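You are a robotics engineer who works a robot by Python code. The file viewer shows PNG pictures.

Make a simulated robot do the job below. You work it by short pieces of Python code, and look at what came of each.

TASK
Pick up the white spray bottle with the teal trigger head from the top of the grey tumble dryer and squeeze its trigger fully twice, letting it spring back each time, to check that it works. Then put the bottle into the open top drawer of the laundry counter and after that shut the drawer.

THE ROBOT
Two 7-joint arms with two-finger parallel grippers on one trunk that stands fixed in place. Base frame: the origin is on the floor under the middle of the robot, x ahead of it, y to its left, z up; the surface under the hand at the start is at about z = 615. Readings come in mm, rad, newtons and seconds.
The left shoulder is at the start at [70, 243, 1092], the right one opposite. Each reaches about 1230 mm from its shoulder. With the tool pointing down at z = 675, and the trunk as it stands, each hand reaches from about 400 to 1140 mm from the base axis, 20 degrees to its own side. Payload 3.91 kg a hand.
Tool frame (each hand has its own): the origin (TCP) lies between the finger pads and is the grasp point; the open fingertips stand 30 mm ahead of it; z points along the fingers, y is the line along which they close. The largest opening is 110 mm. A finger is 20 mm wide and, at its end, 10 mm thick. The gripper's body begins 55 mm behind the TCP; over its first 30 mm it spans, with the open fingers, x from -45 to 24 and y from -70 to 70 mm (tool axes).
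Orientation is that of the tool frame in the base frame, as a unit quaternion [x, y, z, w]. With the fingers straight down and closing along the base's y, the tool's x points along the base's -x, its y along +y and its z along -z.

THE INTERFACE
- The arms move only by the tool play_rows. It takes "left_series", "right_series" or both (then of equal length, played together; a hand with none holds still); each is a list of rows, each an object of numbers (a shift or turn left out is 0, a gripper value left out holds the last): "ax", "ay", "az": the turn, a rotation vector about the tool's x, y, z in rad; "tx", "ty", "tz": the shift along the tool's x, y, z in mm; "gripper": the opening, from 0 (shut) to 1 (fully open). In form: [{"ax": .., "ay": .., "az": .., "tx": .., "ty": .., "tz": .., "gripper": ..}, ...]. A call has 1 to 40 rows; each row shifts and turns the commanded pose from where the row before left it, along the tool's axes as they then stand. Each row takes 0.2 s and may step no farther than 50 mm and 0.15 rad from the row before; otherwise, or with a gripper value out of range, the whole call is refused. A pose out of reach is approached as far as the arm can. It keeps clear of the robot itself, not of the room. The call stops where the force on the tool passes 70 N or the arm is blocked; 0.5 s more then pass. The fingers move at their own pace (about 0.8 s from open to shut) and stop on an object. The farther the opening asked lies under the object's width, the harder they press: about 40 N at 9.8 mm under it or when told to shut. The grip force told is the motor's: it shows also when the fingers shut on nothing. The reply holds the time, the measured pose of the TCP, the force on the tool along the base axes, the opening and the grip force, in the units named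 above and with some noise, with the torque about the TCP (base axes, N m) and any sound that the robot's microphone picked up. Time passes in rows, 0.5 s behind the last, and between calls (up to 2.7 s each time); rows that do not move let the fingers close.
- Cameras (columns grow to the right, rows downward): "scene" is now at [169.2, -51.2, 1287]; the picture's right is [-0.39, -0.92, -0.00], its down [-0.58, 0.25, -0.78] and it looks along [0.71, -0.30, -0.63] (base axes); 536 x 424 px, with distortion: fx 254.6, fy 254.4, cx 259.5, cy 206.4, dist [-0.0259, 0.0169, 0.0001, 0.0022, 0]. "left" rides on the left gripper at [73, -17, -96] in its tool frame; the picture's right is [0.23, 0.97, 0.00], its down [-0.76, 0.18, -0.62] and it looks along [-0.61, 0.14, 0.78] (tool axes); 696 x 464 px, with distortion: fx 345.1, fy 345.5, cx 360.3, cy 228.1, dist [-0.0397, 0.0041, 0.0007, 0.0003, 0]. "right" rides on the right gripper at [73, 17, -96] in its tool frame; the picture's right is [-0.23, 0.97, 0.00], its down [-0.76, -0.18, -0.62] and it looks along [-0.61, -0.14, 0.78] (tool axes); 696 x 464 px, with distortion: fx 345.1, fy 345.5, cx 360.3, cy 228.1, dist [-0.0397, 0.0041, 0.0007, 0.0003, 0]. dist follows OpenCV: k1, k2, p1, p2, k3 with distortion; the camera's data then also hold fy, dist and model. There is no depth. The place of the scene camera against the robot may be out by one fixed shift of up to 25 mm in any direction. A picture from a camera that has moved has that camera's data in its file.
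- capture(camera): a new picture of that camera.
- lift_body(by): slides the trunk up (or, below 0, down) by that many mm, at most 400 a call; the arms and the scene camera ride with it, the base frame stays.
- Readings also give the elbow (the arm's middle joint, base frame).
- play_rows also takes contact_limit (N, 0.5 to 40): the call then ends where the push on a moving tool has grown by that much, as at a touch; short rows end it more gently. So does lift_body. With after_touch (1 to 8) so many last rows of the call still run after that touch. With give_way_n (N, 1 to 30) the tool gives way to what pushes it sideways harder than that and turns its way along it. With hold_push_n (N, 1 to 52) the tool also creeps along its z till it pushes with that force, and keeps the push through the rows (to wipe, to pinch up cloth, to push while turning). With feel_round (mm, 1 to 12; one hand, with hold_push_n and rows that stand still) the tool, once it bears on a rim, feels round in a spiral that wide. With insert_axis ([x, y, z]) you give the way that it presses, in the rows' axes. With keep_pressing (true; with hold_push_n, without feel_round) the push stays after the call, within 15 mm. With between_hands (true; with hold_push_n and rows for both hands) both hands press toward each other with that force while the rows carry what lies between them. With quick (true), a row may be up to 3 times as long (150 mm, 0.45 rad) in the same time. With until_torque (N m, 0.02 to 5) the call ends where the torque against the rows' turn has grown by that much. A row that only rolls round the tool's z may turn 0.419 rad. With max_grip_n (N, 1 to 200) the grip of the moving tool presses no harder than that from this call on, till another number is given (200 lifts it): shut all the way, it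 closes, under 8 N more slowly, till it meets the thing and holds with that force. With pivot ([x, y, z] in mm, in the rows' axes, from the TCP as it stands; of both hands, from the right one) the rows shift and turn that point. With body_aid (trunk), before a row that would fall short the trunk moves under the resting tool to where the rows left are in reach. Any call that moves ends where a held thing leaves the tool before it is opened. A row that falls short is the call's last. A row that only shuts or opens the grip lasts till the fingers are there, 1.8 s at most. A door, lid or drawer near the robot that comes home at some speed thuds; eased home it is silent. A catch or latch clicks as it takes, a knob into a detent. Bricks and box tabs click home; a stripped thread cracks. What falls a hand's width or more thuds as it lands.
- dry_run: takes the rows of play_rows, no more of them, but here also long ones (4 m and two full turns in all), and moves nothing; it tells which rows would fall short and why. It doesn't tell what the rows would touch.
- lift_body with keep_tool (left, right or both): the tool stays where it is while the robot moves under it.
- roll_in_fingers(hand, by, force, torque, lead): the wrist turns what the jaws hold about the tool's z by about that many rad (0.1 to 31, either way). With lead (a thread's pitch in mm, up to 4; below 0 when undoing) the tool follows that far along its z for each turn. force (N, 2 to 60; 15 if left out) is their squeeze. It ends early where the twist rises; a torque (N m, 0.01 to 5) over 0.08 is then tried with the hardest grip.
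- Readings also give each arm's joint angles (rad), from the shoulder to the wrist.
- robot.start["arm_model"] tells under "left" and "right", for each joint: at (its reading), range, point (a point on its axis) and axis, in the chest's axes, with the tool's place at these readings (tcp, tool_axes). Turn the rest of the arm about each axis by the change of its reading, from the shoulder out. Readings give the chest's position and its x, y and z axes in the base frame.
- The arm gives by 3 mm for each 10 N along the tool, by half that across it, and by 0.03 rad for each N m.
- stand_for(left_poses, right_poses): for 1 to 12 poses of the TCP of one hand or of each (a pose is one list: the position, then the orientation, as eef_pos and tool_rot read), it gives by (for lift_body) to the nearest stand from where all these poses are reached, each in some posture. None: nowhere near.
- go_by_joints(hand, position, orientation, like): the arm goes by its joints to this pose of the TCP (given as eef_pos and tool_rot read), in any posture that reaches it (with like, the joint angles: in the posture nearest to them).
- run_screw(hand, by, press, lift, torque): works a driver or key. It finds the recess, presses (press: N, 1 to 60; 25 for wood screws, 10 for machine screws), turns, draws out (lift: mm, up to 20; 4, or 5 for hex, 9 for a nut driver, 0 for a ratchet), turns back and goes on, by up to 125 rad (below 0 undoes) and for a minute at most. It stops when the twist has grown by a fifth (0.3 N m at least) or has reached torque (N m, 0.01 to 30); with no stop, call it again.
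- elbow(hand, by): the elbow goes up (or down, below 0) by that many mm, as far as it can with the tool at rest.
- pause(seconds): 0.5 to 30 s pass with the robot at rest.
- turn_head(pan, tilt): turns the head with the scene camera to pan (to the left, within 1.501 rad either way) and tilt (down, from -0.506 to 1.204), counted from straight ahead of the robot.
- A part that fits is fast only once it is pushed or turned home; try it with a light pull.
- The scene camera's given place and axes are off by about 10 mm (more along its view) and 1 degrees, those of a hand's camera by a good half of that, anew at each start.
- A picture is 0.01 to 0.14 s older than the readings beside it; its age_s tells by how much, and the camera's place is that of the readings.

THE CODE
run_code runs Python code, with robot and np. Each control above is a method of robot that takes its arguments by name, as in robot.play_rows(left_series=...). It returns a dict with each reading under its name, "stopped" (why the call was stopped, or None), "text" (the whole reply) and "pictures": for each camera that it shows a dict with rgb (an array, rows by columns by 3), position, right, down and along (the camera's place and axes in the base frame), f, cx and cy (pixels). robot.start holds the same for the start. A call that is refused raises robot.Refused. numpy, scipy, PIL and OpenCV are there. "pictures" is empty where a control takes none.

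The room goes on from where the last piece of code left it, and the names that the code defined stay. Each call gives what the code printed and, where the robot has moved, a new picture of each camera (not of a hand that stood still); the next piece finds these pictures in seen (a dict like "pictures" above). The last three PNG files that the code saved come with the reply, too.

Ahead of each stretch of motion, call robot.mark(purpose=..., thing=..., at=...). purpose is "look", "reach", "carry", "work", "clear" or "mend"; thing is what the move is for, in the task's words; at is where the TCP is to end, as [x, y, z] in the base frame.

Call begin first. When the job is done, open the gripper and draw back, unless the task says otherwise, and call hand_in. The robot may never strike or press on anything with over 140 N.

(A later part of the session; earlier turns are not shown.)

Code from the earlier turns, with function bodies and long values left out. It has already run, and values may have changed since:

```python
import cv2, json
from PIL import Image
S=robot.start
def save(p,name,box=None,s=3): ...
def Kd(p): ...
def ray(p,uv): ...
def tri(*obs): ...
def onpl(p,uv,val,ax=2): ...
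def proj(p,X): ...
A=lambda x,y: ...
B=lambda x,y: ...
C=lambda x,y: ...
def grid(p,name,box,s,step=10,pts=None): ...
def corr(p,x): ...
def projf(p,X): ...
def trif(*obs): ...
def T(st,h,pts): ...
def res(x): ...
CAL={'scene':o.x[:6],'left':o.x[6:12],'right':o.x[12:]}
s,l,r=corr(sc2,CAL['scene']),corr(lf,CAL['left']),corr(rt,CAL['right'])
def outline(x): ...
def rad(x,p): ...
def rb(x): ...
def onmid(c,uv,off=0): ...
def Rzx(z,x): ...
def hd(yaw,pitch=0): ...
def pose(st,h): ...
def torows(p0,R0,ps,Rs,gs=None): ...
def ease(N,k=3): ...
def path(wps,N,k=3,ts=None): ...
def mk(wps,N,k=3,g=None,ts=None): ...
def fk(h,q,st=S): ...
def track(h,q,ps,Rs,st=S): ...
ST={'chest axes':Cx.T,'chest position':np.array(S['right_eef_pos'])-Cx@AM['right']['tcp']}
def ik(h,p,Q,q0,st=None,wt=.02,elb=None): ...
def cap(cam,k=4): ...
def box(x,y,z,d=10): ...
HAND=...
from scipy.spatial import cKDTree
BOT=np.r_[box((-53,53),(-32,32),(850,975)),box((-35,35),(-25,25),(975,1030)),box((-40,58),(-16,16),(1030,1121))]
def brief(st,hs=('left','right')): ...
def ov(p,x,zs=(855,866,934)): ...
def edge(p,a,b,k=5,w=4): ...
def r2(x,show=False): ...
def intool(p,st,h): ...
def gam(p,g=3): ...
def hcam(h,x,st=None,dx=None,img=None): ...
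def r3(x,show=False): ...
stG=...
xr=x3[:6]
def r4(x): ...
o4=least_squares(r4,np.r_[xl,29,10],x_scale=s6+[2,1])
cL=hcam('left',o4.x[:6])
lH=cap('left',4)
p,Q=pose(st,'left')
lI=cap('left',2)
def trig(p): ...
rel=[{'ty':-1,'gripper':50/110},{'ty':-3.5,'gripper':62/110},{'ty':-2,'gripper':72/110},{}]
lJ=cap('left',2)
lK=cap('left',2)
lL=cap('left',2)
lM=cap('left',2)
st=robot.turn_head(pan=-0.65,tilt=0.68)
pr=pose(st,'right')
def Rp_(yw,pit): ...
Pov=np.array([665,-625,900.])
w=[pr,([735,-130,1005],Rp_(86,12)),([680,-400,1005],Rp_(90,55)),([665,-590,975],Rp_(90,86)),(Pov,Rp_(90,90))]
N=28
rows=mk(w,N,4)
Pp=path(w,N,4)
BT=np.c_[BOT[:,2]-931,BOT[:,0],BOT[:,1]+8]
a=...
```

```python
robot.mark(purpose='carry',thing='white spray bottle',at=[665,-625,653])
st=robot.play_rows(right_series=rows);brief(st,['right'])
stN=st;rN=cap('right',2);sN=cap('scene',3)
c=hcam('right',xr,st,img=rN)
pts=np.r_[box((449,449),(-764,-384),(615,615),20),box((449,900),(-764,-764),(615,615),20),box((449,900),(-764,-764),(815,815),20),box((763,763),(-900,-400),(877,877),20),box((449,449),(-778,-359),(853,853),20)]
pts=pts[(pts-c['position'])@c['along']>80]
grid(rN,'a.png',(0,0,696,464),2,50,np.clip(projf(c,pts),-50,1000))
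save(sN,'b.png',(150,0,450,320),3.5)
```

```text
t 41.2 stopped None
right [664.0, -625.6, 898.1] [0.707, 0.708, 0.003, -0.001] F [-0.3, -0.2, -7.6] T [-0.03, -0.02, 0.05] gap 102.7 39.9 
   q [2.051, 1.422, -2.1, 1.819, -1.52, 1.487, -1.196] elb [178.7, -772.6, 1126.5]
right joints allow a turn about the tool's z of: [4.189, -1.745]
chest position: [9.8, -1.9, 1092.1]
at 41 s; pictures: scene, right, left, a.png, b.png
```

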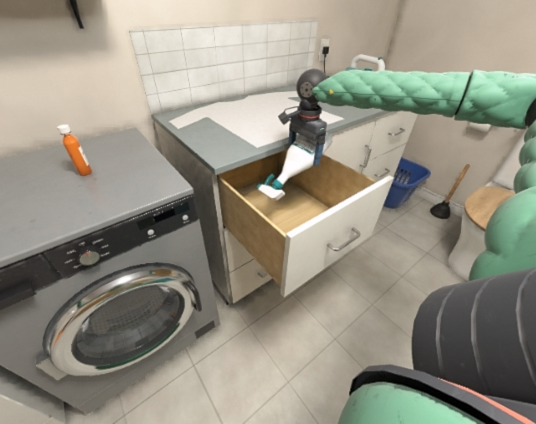

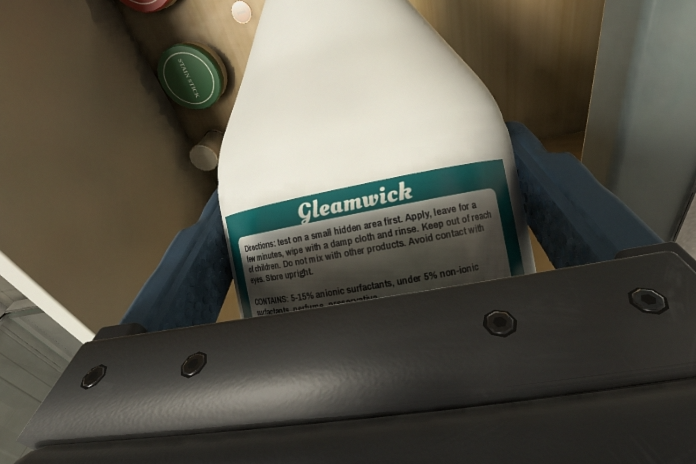

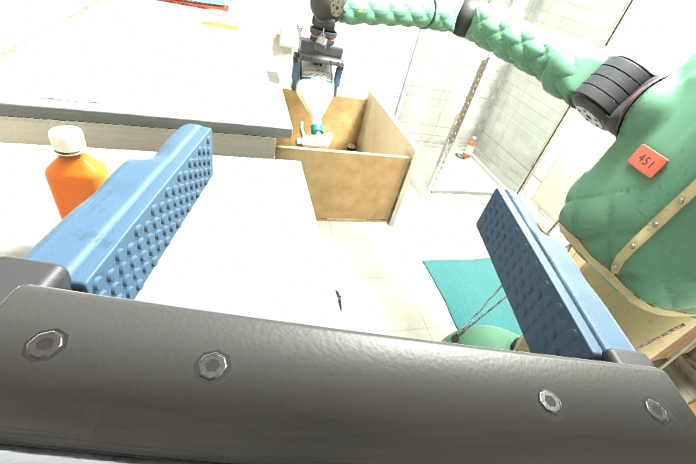

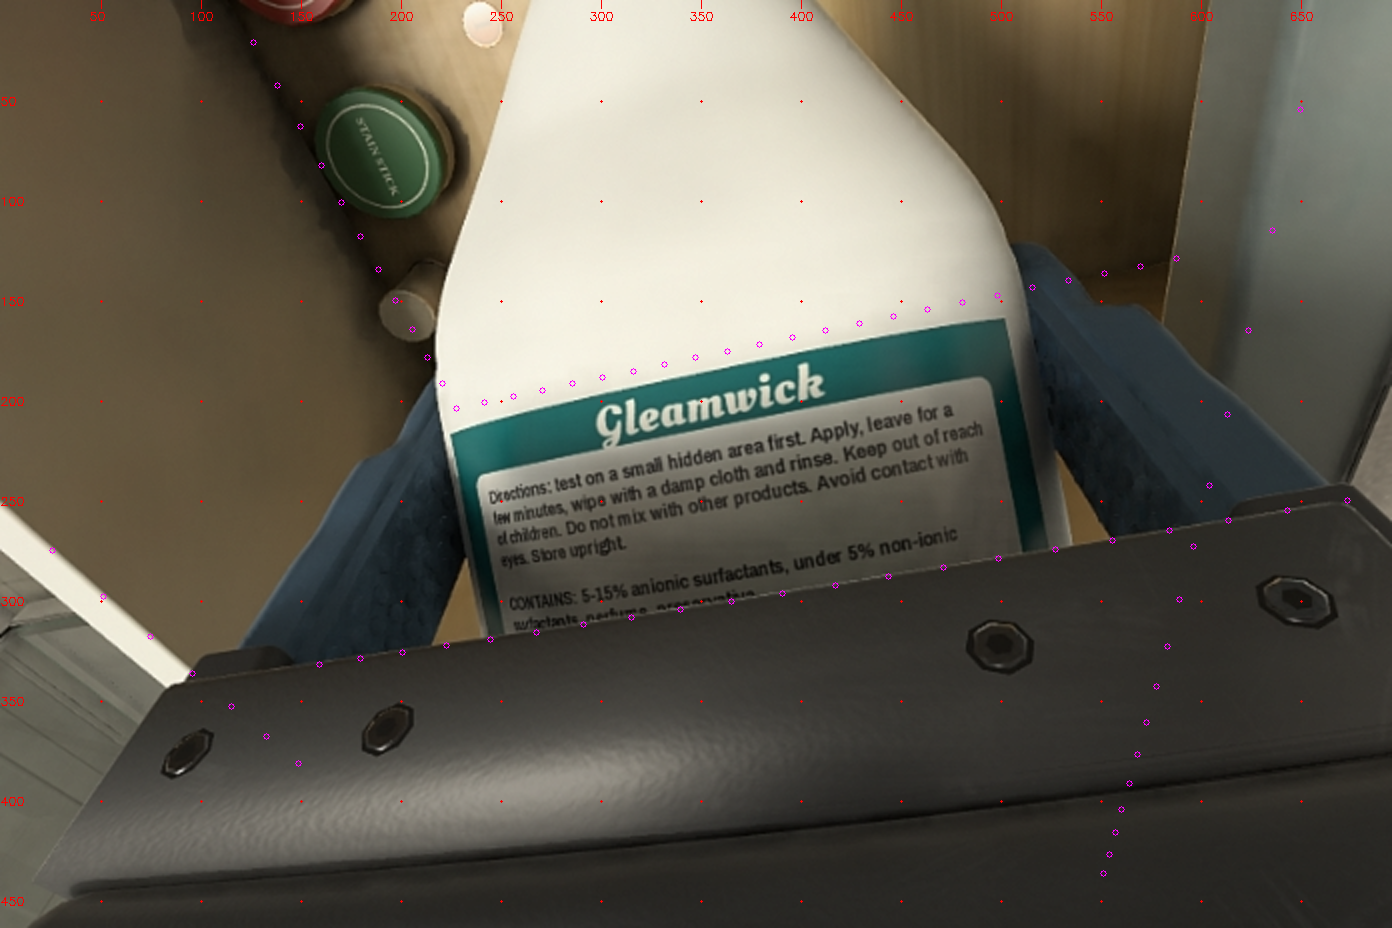

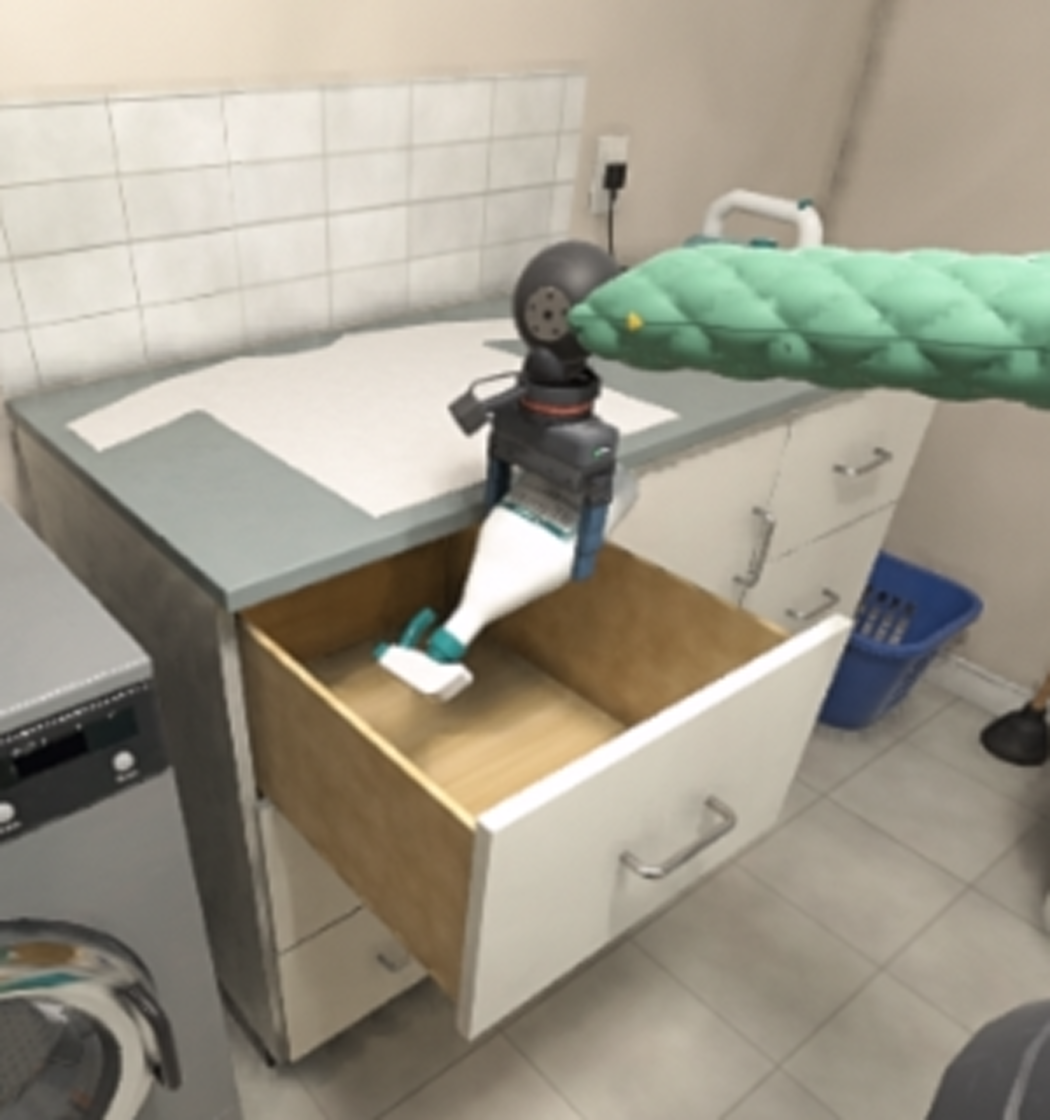

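```python
sNc=corr(sN,CAL['scene']);D_=lambda x,y:(150+(x+.5)/3.5-.5,(y+.5)/3.5-.5)
print('rear fingertip',proj(sNc,T(stN,'right',[0,-58,29])),D_(582,578))
print('head top',onpl(sNc,D_(408,680),670,0),'collar',onpl(sNc,D_(447,645),664,0))
ct=hcam('right',xr)
for nm,a,b in (('before',(518,208),(229,263)),('now',(502,159),(225,216))):
    print(nm,onpl(ct,a,45,1),onpl(ct,b,-45,1))
print('edge now',onpl(ct,(525.5,273),45,1),onpl(ct,(243,316),-45,1))
print('button',onpl(c,(241,12),617),'tin edge',onpl(c,(227,78),615),'small',onpl(c,(215,140),615),'red',onpl(c,(175,5),615))
lN=cap('left',3);grid(gam(lN,2),'a.png',(260,20,430,230),5,20)
```

```text
rear fingertip [[317.9 164.6]] (315.92857142857144, 164.78571428571428)
head top [ 670.  -472.9  784.6] collar [ 664.  -512.8  810.3]
before [  4.3  45.  -16.6] [  2.  -45.  -14.6]
now [12.5 45.  -2.4] [ 12.6 -45.   -2.8]
edge now [-13.4  45.  -24.9] [-14.  -45.  -23.8]
button [ 561.1 -565.6  617. ] tin edge [ 520.6 -617.8  615. ] small [ 475.4 -678.   615. ] red [ 502.1 -544.6  615. ]
at 41 s; pictures: a.png
```

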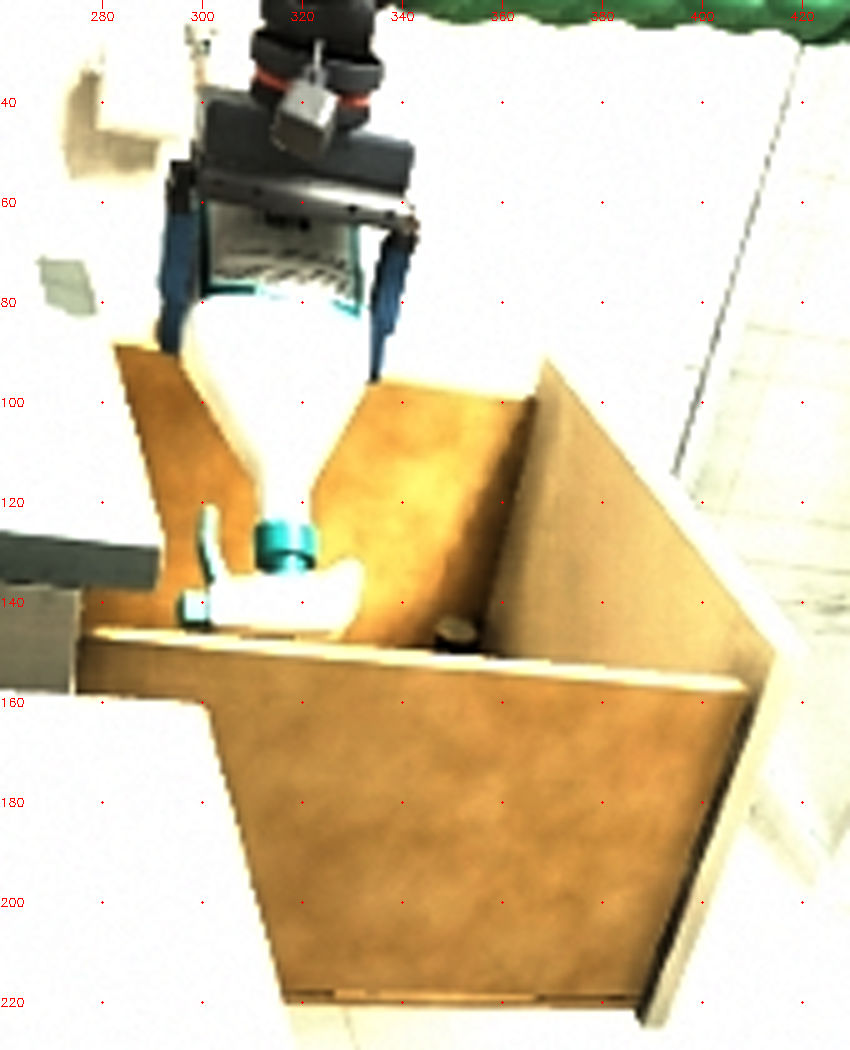

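```python
pr=pose(st,'right');Qd=Rp_(90,90)
ps=[[664,-625,891],[664,-622,874],[664,-618,848],[665,-613,820],[665,-608,794],[665,-605,772],[665,-604,756],[665,-604,745],[665,-607,735],[665,-612,725],[665,-617,714],[665,-622,703],[665,-625,692],[665,-628,683]]
robot.mark(purpose='carry',thing='white spray bottle',at=[665,-631,655])
st=robot.play_rows(right_series=torows(*pr,ps,[Qd]*len(ps)));brief(st,['right'])
save(cap('scene',3),'b.png',(150,0,450,320),3.5)
```

```text
t 44.5 stopped None
right [664.9, -628.5, 681.4] [0.707, 0.707, 0.001, 0.0] F [-1.0, -0.7, -6.9] T [0.11, -0.04, -0.02] gap 102.7 40.1 
   q [1.686, 1.344, -2.117, 1.726, -1.616, 1.129, -1.185] elb [227.1, -763.1, 1089.7]
right joints allow a turn about the tool's z of: [4.189, -1.745]
chest position: [10.0, -1.9, 1091.8]
at 44 s; pictures: scene, right, b.png
```

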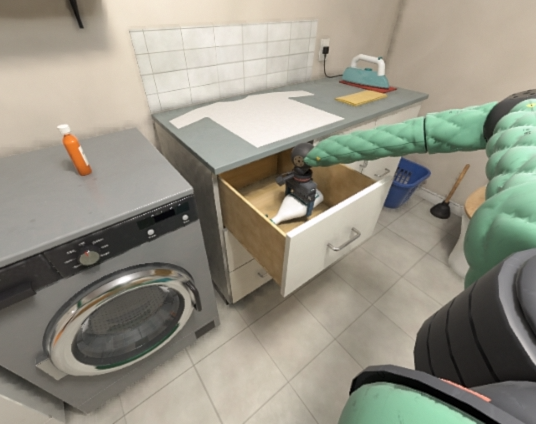

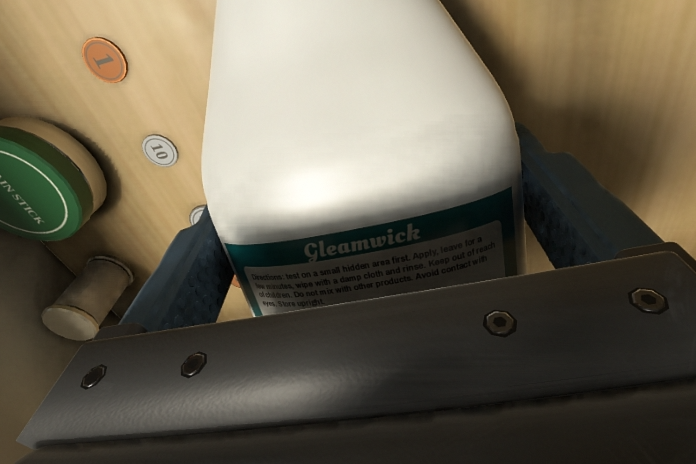

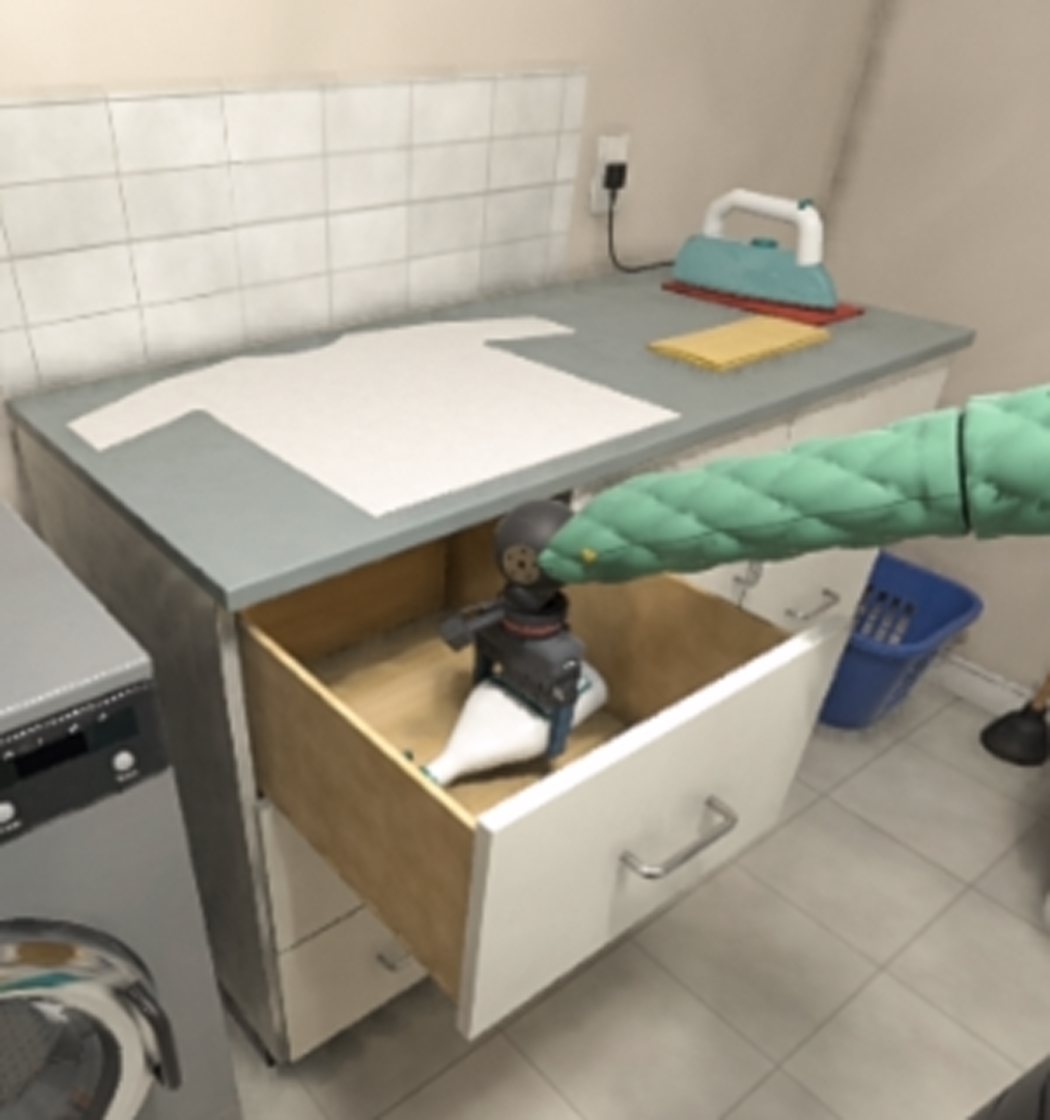

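```python
rO=seen['right'];stO=st
st=robot.play_rows(right_series=[{'tz':4,'tx':-.4}]*4+[{'tz':2.5,'tx':-.2}]*8,contact_limit=6);brief(st,['right'])
```

```text
t 47.5 stopped stopped in row 12 (right hand): the force on the tool changed by as much as was asked; the commanded pose now lies on the row's line, as far along as the tool got
right [667.0, -628.9, 650.4] [0.706, 0.708, -0.001, 0.002] F [0.0, -1.0, -5.2] T [0.19, 0.03, 0.04] gap 102.6 40.2 
   q [1.634, 1.319, -2.119, 1.695, -1.632, 1.079, -1.183] elb [236.2, -757.3, 1082.7]
right joints allow a turn about the tool's z of: [4.189, -1.745]
chest position: [9.9, -1.8, 1091.7]
stopped in row 12 (right hand): the force on the tool changed by as much as was asked; the commanded pose now lies on the row's line, as far along as the tool got
at 48 s; pictures: scene, right
```

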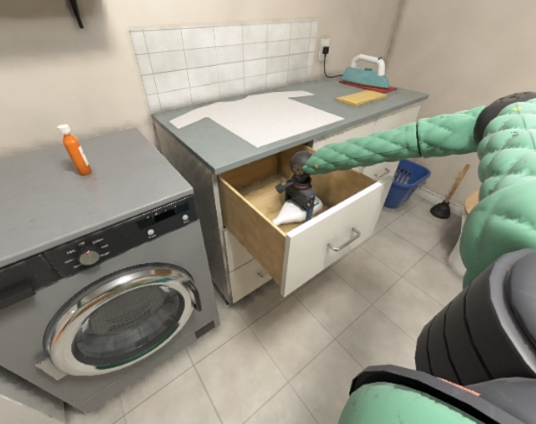

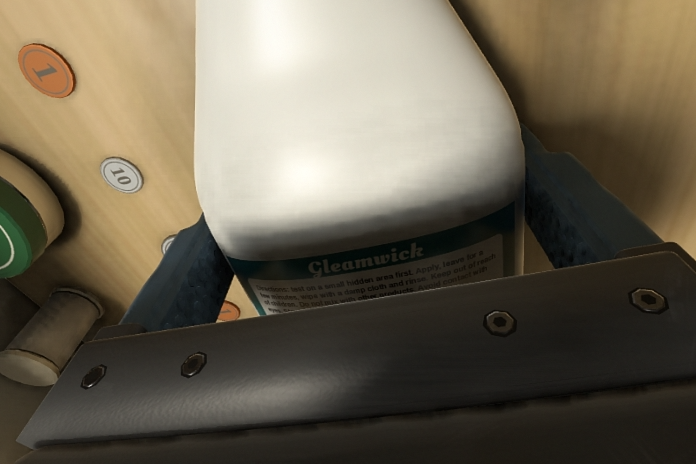

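```python
ENV=np.r_[box((431,449),(-779,-358),(590,853),8),box((449,960),(-776,-764),(610,815),10),box((449,960),(-384,-372),(610,815),10),box((763,900),(-1000,-349),(855,880),8)]
te=cKDTree(ENV)
pr=pose(st,'right');p0=pr[0]-[0,0,1.5]
Rpu=Rp_(0,50)
Ppu=np.array([392,-585,822.])
w=[(p0,pr[1]),(p0+[0,0,50],pr[1]),([640,-620,810],Rp_(80,88)),([545,-602,915],Rp_(45,72)),([425,-588,915],Rp_(12,56)),([392,-585,868],Rp_(2,51)),(Ppu,Rpu)]
N=26;Pp=path(w,N,3);rows=mk(w,N,3)
tr=track('right',st['right_joint angles'],*Pp,ST)
def armclr(q):
    pts=fk('right',q,ST)[2];return te.query(np.linspace(pts[3],pts[5],20))[0].min()-55
for i,a in enumerate(tr):
    print(Pp[0][i],*a[:2],te.query(Pp[0][i]+Pp[1][i].apply(HAND))[0].min().round(),armclr(a[0]).round())
for a in track('right',tr[-1][0],*path([w[-1],(Ppu+[360,0,0],Rpu)],12),ST)[2::3]:print(*a)
H=Rpu.apply(HAND);print('lead',H[:,0].max(),'tip',Rpu.apply([10,0,30]),'at counter height',H[(H[:,2]+822>850)&(H[:,2]+822<895),0].max())
print(robot.dry_run(right_series=rows+mk([w[-1],(Ppu+[360,0,0],Rpu)],12))['text'])
```

```text
max step 33.8 0.107
[ 667.  -628.9  656.7] [ 1.64  1.32 -2.12  1.71 -1.63  1.09 -1.18] [ 244.75 -764.41 1078.64] 46.0 42.0
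[ 667.   -628.9   672.25] [ 1.66  1.34 -2.11  1.72 -1.63  1.12 -1.18] [ 238.74 -766.34 1081.69] 46.0 41.0
[ 667.   -628.9   695.37] [ 1.69  1.35 -2.09  1.74 -1.63  1.16 -1.18] [ 230.32 -768.87 1085.78] 46.0 41.0
[ 664.58 -628.01  727.24] [ 1.73  1.38 -2.08  1.77 -1.62  1.22 -1.16] [ 217.77 -772.32 1090.43] 32.0 50.0
[ 657.44 -625.49  760.18] [ 1.77  1.41 -2.05  1.8  -1.61  1.28 -1.12] [ 201.95 -776.19 1093.65] 32.0 72.0
[ 647.92 -622.33  790.25] [ 1.81  1.44 -2.03  1.84 -1.59  1.33 -1.06] [ 185.44 -779.69 1095.  ] 41.0 98.0
[ 638.35 -619.56  813.65] [ 1.84  1.47 -2.01  1.87 -1.57  1.37 -0.99] [ 170.11 -782.48 1094.57] 50.0 122.0
[ 628.13 -617.06  834.28] [ 1.86  1.5  -1.99  1.9  -1.55  1.39 -0.92] [ 153.86 -784.96 1092.74] 61.0 140.0
[ 616.48 -614.5   854.54] [ 1.88  1.54 -1.97  1.93 -1.53  1.41 -0.84] [ 135.56 -787.14 1089.47] 77.0 150.0
[ 603.65 -611.92  873.43] [ 1.91  1.58 -1.95  1.96 -1.5   1.42 -0.76] [ 115.7  -788.77 1084.71] 88.0 160.0
[ 589.88 -609.35  889.93] [ 1.93  1.62 -1.93  2.   -1.49  1.42 -0.68] [  94.64 -789.62 1078.49] 78.0 169.0
[ 575.44 -606.83  903.02] [ 1.94  1.66 -1.91  2.03 -1.47  1.42 -0.59] [  72.65 -789.53 1070.94] 70.0 176.0
[ 560.58 -604.4   911.72] [ 1.96  1.71 -1.9   2.07 -1.47  1.4  -0.51] [  49.9  -788.35 1062.28] 63.0 180.0
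[ 545.54 -602.08  915.  ] [ 1.96  1.75 -1.89  2.11 -1.47  1.37 -0.43] [  26.54 -785.94 1052.84] 56.0 180.0
[ 529.78 -599.84  915.  ] [ 1.97  1.8  -1.88  2.15 -1.49  1.34 -0.36] [   2.17 -782.14 1042.76] 47.0 179.0
[ 512.73 -597.63  915.  ] [ 1.97  1.86 -1.88  2.19 -1.51  1.32 -0.28] [ -23.55 -776.65 1031.99] 39.0 178.0
[ 494.82 -595.47  915.  ] [ 1.97  1.91 -1.87  2.24 -1.54  1.29 -0.21] [ -50.29 -769.3  1020.71] 33.0 178.0
[ 476.51 -593.39  915.  ] [ 1.98  1.97 -1.86  2.29 -1.57  1.26 -0.14] [ -77.69 -759.95 1009.11] 31.0 179.0
[ 458.24 -591.41  915.  ] [ 1.98  2.03 -1.86  2.33 -1.61  1.24 -0.06] [-105.33 -748.53  997.32] 31.0 180.0
[ 440.44 -589.56  915.  ] [ 1.98  2.09 -1.85  2.38 -1.67  1.21  0.02] [-132.7  -735.1   985.44] 31.0 185.0
[ 423.51 -587.85  914.85] [ 1.98  2.15 -1.85  2.43 -1.73  1.18  0.11] [-159.27 -719.77  973.4 ] 32.0 191.0
[ 403.48 -586.01  897.38] [ 1.98  2.23 -1.89  2.48 -1.84  1.13  0.19] [-192.31 -697.63  959.41] 18.0 187.0
[ 392.   -585.    868.36] [ 1.98  2.28 -1.97  2.5  -1.96  1.06  0.25] [-214.94 -679.46  947.87] 11.0 172.0
[ 392.   -585.    846.75] [ 1.98  2.29 -2.03  2.5  -2.03  1.02  0.28] [-219.15 -674.68  942.33] 12.0 158.0
[ 392.   -585.    830.52] [ 1.98  2.3  -2.07  2.49 -2.07  1.    0.29] [-221.26 -671.88  938.6 ] 12.0 148.0
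[ 392. -585.  822.] [ 1.99  2.3  -2.1   2.49 -2.09  0.98  0.29] [-222.26 -670.32  936.25] 12.0 143.0
[ 2.06  2.16 -2.17  2.42 -2.14  0.99  0.4 ] [-152.98 -713.9   941.28] 1.4132728195421562e-15
[ 2.18  1.87 -2.33  2.26 -2.18  0.93  0.58] [ -13.54 -772.49  991.1 ] 1.5937758756498107e-15
[ 2.21  1.55 -2.46  2.05 -2.15  0.76  0.75] [ 128.01 -787.85 1086.22] 2.4278844361602857e-15
[ 2.17  1.39 -2.47  1.93 -2.1   0.67  0.81] [ 196.78 -775.78 1130.4 ] 1.924107476867728e-15
lead 26.944072721785965 tip [ 26.94   0.   -16.55] at counter height -14.033637395730928
max step 40.0 0.0
every row is in reach
at 48 s; pictures: scene
```

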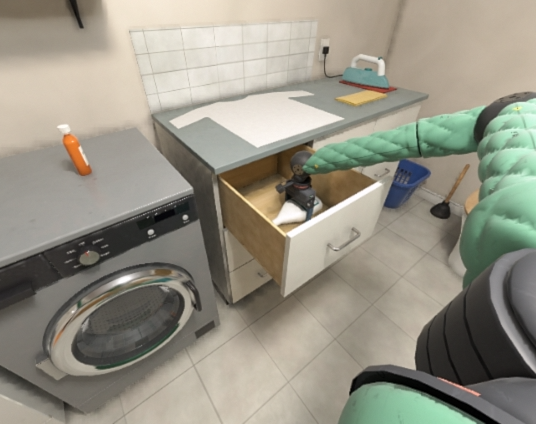

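```python
lP=cap('left',3);cP=hcam('left',o4.x[:6],st,img=lP)
print([onpl(cP,uv,0) for uv in [(428,192),(480,194),(423,260),(490,258),(530,205)]])
E=np.array([[-150,-720,z] for z in np.linspace(0,1100,12)])
grid(gam(lP,3),'a.png',(380,0,696,360),3,40,projf(cP,E))
```

```text
[array([ -428.8, -1465.9,     0. ]), array([ -892.1, -1474.6,     0. ]), array([ -91.6, -798.1,    0. ]), array([-544.7, -797.2,    0. ]), array([-1303.7, -1355.9,     0. ])]
at 48 s; pictures: a.png
```

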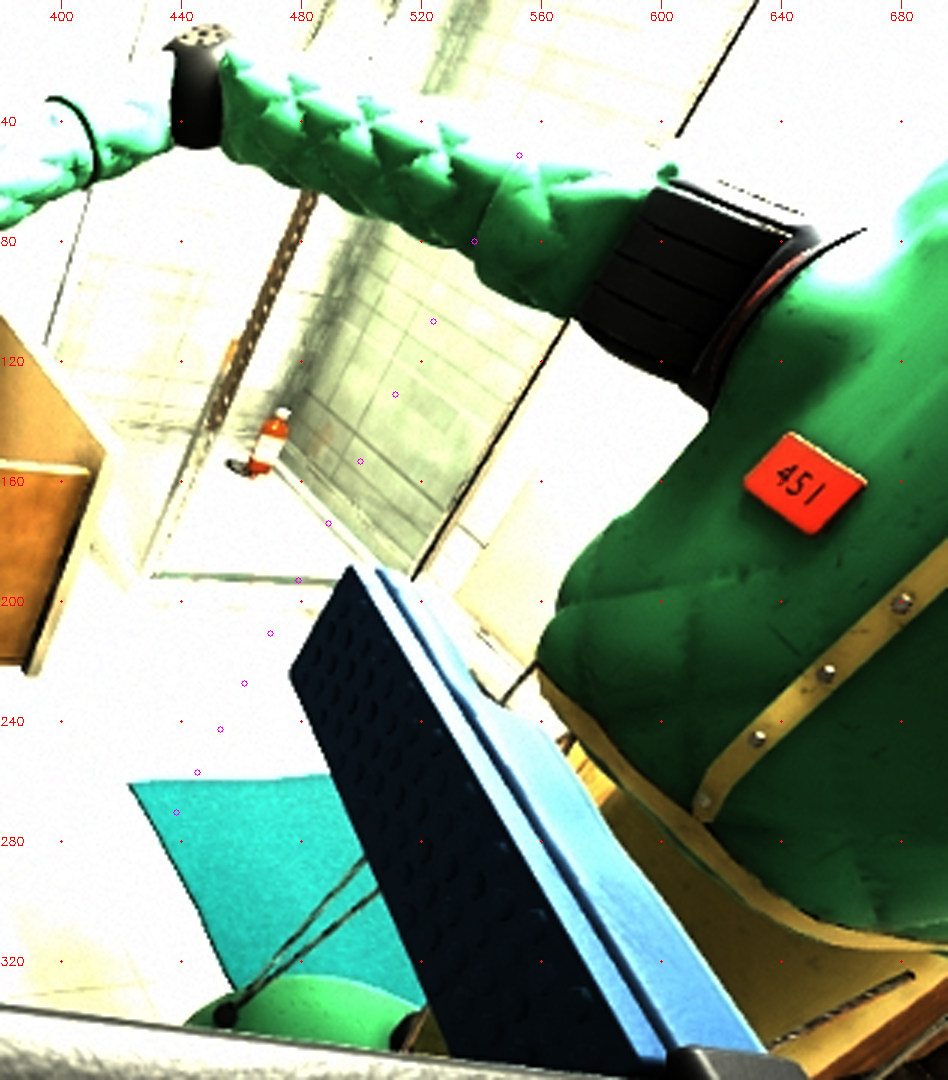

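```python
Rpu=Rp_(0,58);Ppu=np.array([392,-572,822.])
Pmid=np.array([545,-598,918.]);Rmid=Rp_(45,75)
robot.mark(purpose='clear',thing='white spray bottle',at=Pmid.tolist())
st=robot.play_rows(right_series=[{'tz':1.5},{'gripper':1}]);brief(st,['right'])
pr=pose(st,'right');p0=pr[0]
w=[(p0,pr[1]),(p0+[0,0,50],pr[1]),([640,-618,810],Rp_(82,88)),(Pmid,Rmid)]
if st['right_finger_gap']>108 and np.linalg.norm(st['right_ft_force'])<3:
    st=robot.play_rows(right_series=mk(w,15,3));brief(st,['right'])
    stQ=st;rQ=cap('right',2)
    c=hcam('right',xr,st,img=rQ)
    pts=np.r_[box((431,431),(-778,-359),(853,853),20),box((449,449),(-778,-359),(853,853),20)]
    pts=pts[(pts-c['position'])@c['along']>80]
    grid(gam(rQ,.7),'a.png',(0,0,696,464),2,50,np.clip(projf(c,pts),-50,1000))
    save(cap('scene',3),'b.png',(150,0,450,320),3.5)
```

```text
t 48.3 stopped None
right [666.9, -630.4, 647.7] [0.707, 0.708, -0.002, 0.002] F [0.3, -0.3, 0.0] T [0.03, -0.02, 0.0] gap 110.2 0.1 
   q [1.628, 1.316, -2.119, 1.689, -1.628, 1.073, -1.185] elb [238.7, -759.6, 1083.1]
right joints allow a turn about the tool's z of: [4.189, -1.745]
chest position: [9.7, -1.4, 1091.8]
max step 35.7 0.107
t 51.8 stopped None
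right [543.1, -598.1, 919.3] [0.918, 0.375, 0.122, -0.051] F [-0.7, -1.0, 0.0] T [0.04, -0.07, -0.02] gap 110.2 0.0 
   q [1.96, 1.735, -1.883, 2.105, -1.485, 1.412, -0.401] elb [24.4, -783.0, 1057.4]
right joints allow a turn about the tool's z of: [3.316, -2.443]
chest position: [7.8, -2.0, 1091.0]
at 52 s; pictures: scene, right, a.png, b.png
```

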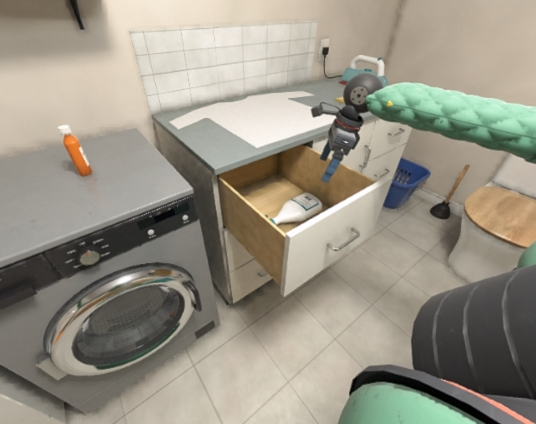

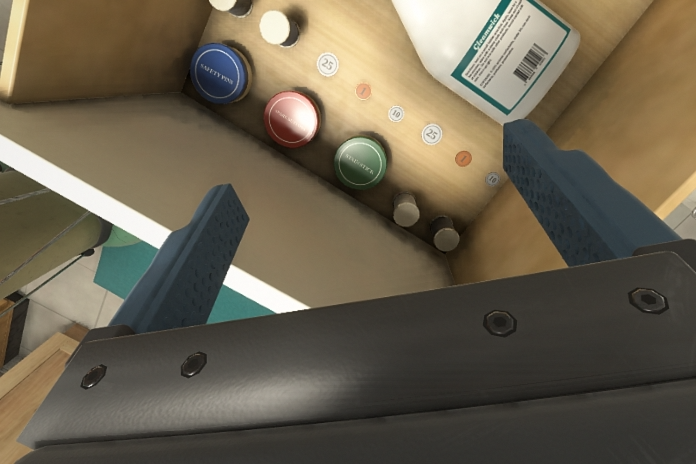

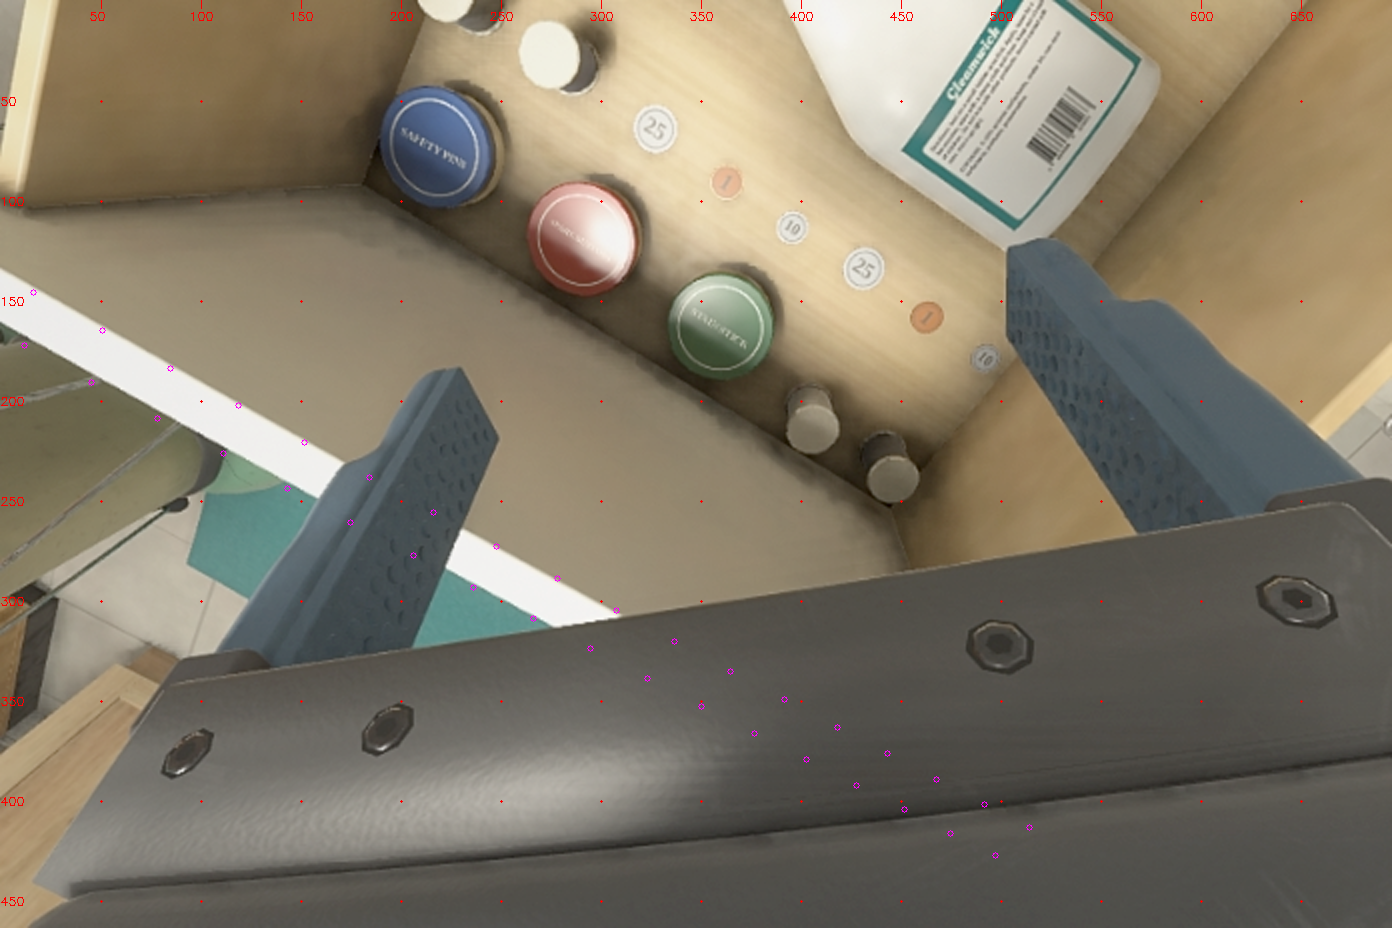

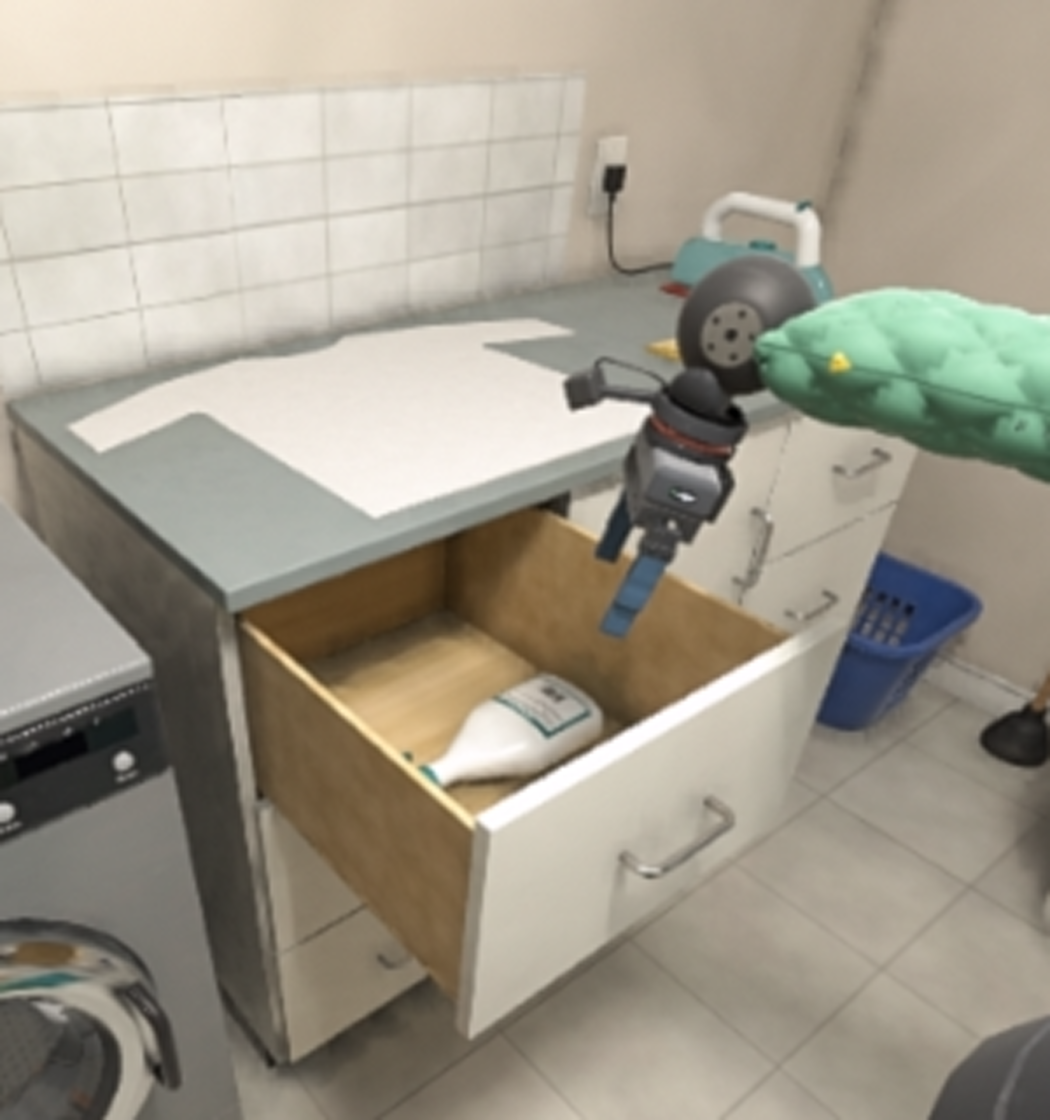

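```python
pr=pose(st,'right');Ppu=np.array([398,-572,820.])
w=[pr,([425,-578,915],Rp_(12,63)),([390,-572,868],Rp_(2,59)),(Ppu,Rpu)]
N=11;Pp=path(w,N,2)
print([te.query(Pp[0][i]+Pp[1][i].apply(HAND))[0].min().round() for i in range(N)])
rowsA=mk(w,N,2)
steps=[5,5,5,7,11,15,19]+[22]*9+[20,17,13,9,6]
xs=398+np.cumsum(steps);print(xs[-1])
rowsB=torows(Ppu,Rpu,[[x,-572,820] for x in xs],[Rpu]*len(xs))
d=robot.dry_run(right_series=rowsA+rowsB)['text'];print(d)
if 'every row' in d:
    robot.mark(purpose='reach',thing='top drawer',at=Ppu.tolist())
    st=robot.play_rows(right_series=rowsA);brief(st,['right'])
    if st['stopped'] is None and np.linalg.norm(st['right_ft_force'])<4 and np.linalg.norm(st['right_eef_pos']-Ppu)<6:
        robot.mark(purpose='work',thing='top drawer',at=[755,-572,820])
        st=robot.play_rows(right_series=rowsB);brief(st,['right'])
```

```text
[np.float64(52.0), np.float64(45.0), np.float64(37.0), np.float64(34.0), np.float64(33.0), np.float64(32.0), np.float64(30.0), np.float64(15.0), np.float64(15.0), np.float64(13.0), np.float64(9.0)]
max step 35.6 0.118
728
every row is in reach
t 55.1 stopped None
right [398.3, -573.4, 816.9] [0.961, 0.003, 0.275, -0.003] F [0.1, 0.0, 0.0] T [-0.03, -0.03, 0.0] gap 110.2 0.0 
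   q [1.948, 2.192, -2.082, 2.471, -2.051, 1.086, 0.367] elb [-191.2, -700.2, 971.1]
right joints allow a turn about the tool's z of: [2.967, -4.538]
chest position: [6.1, -1.8, 1092.0]
t 59.7 stopped None
right [729.0, -571.6, 819.6] [0.962, 0.0, 0.274, -0.003] F [-3.0, -0.5, -0.5] T [0.03, 0.08, -0.18] gap 110.2 0.0 
   q [1.881, 1.429, -2.119, 1.939, -1.962, 0.855, 0.668] elb [176.2, -774.4, 1104.2]
right joints allow a turn about the tool's z of: [2.269, -3.665]
chest position: [9.3, -0.4, 1091.8]
at 60 s; pictures: scene, right
```

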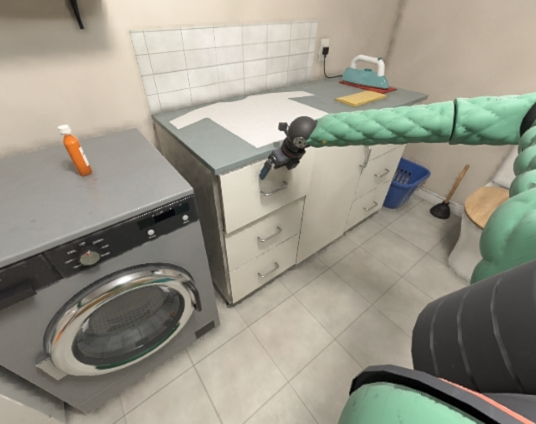

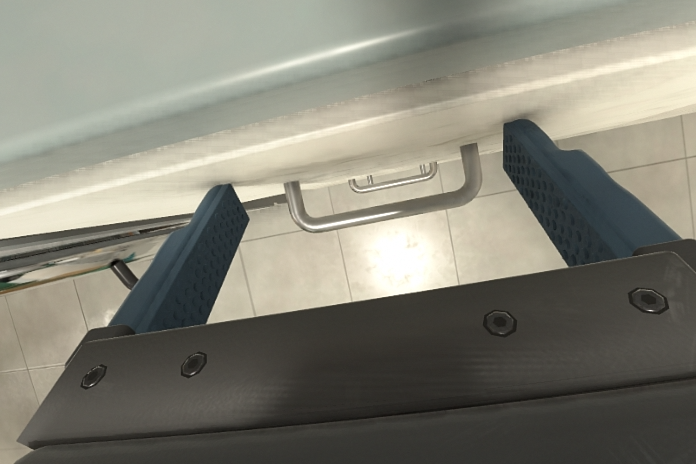

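```python
xs=728+np.cumsum([4]*4+[2.5]*10)
robot.mark(purpose='work',thing='top drawer',at=[755,-572,820])
st=robot.play_rows(right_series=torows(np.array([728.,-572,820]),Rpu,[[x,-572,820] for x in xs],[Rpu]*len(xs)),contact_limit=14);brief(st,['right'])
save(cap('scene',3),'b.png',(190,100,400,320),5)
```

```text
t 61.8 stopped stopped in row 8 (right hand): the force on the tool changed by as much as was asked; the commanded pose now lies on the row's line, as far along as the tool got
right [748.2, -571.6, 820.5] [0.962, 0.0, 0.272, 0.0] F [-5.5, 0.2, 1.0] T [0.03, 0.14, 0.03] gap 110.1 0.2 
   q [1.864, 1.393, -2.103, 1.901, -1.948, 0.85, 0.665] elb [196.5, -767.2, 1111.6]
right joints allow a turn about the tool's z of: [2.269, -3.665]
chest position: [9.3, -0.3, 1091.8]
heard: click
stopped in row 8 (right hand): the force on the tool changed by as much as was asked; the commanded pose now lies on the row's line, as far along as the tool got
at 62 s; pictures: scene, right, b.png
```

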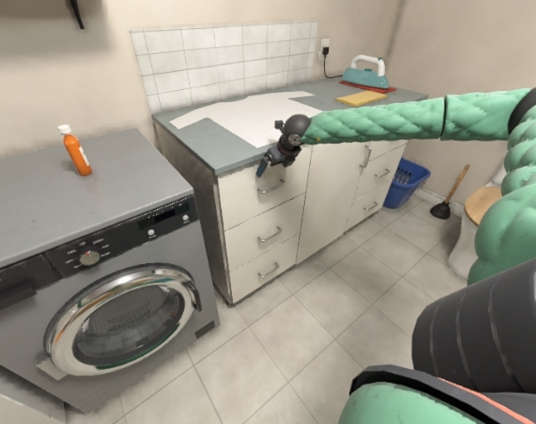

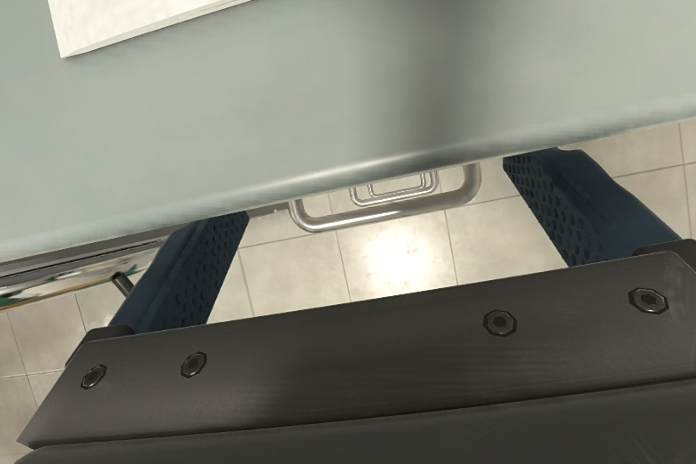

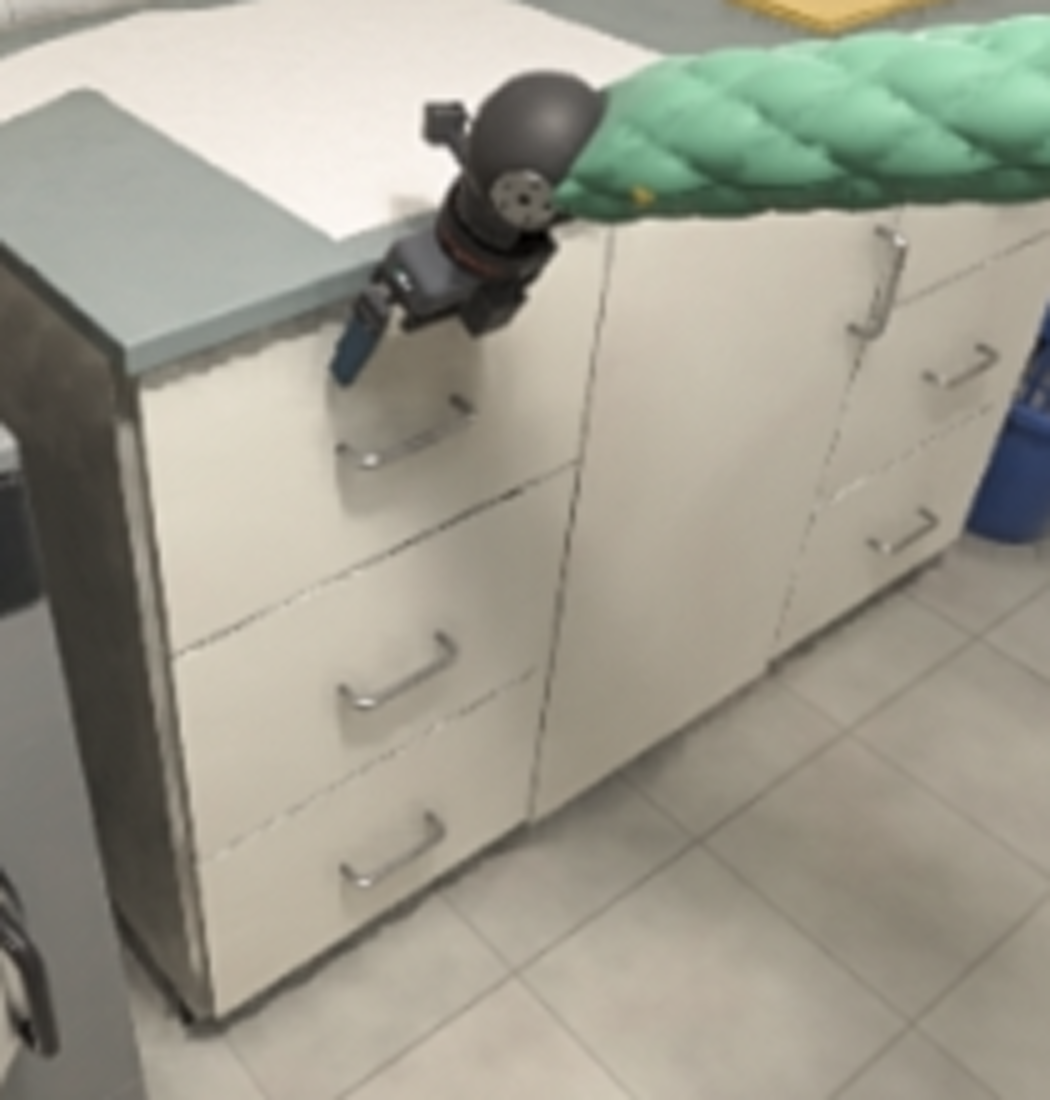

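```python
pr=pose(st,'right');Pe=pr[0]+[-120,0,80]
robot.mark(purpose='clear',thing='top drawer',at=Pe.tolist())
st=robot.play_rows(right_series=mk([pr,(pr[0]+[-25,0,4],pr[1]),(Pe,pr[1])],7,2));brief(st)
save(cap('scene',4),'b.png',(200,130,340,310),6)
```

```text
max step 30.9 0.0
t 63.6 stopped None
left [837.5, 261.4, 1124.4] [-0.43, 0.562, -0.431, -0.56] F [-0.4, 0.0, -0.4] T [0.02, -0.01, 0.02] gap 109.5 0.0 
   q [1.398, 0.906, -1.227, 1.431, -0.183, 1.344, -1.386] elb [427.8, 649.1, 1043.3]
right [629.0, -573.5, 898.4] [0.961, 0.004, 0.277, 0.0] F [0.0, -0.1, -0.3] T [0.04, 0.03, 0.01] gap 110.2 0.0 
   q [1.911, 1.651, -1.953, 2.157, -1.922, 1.061, 0.586] elb [66.5, -784.2, 1074.7]
right joints allow a turn about the tool's z of: [2.269, -3.491]
chest position: [7.8, -1.1, 1092.9]
at 64 s; pictures: scene, right, left, b.png
```

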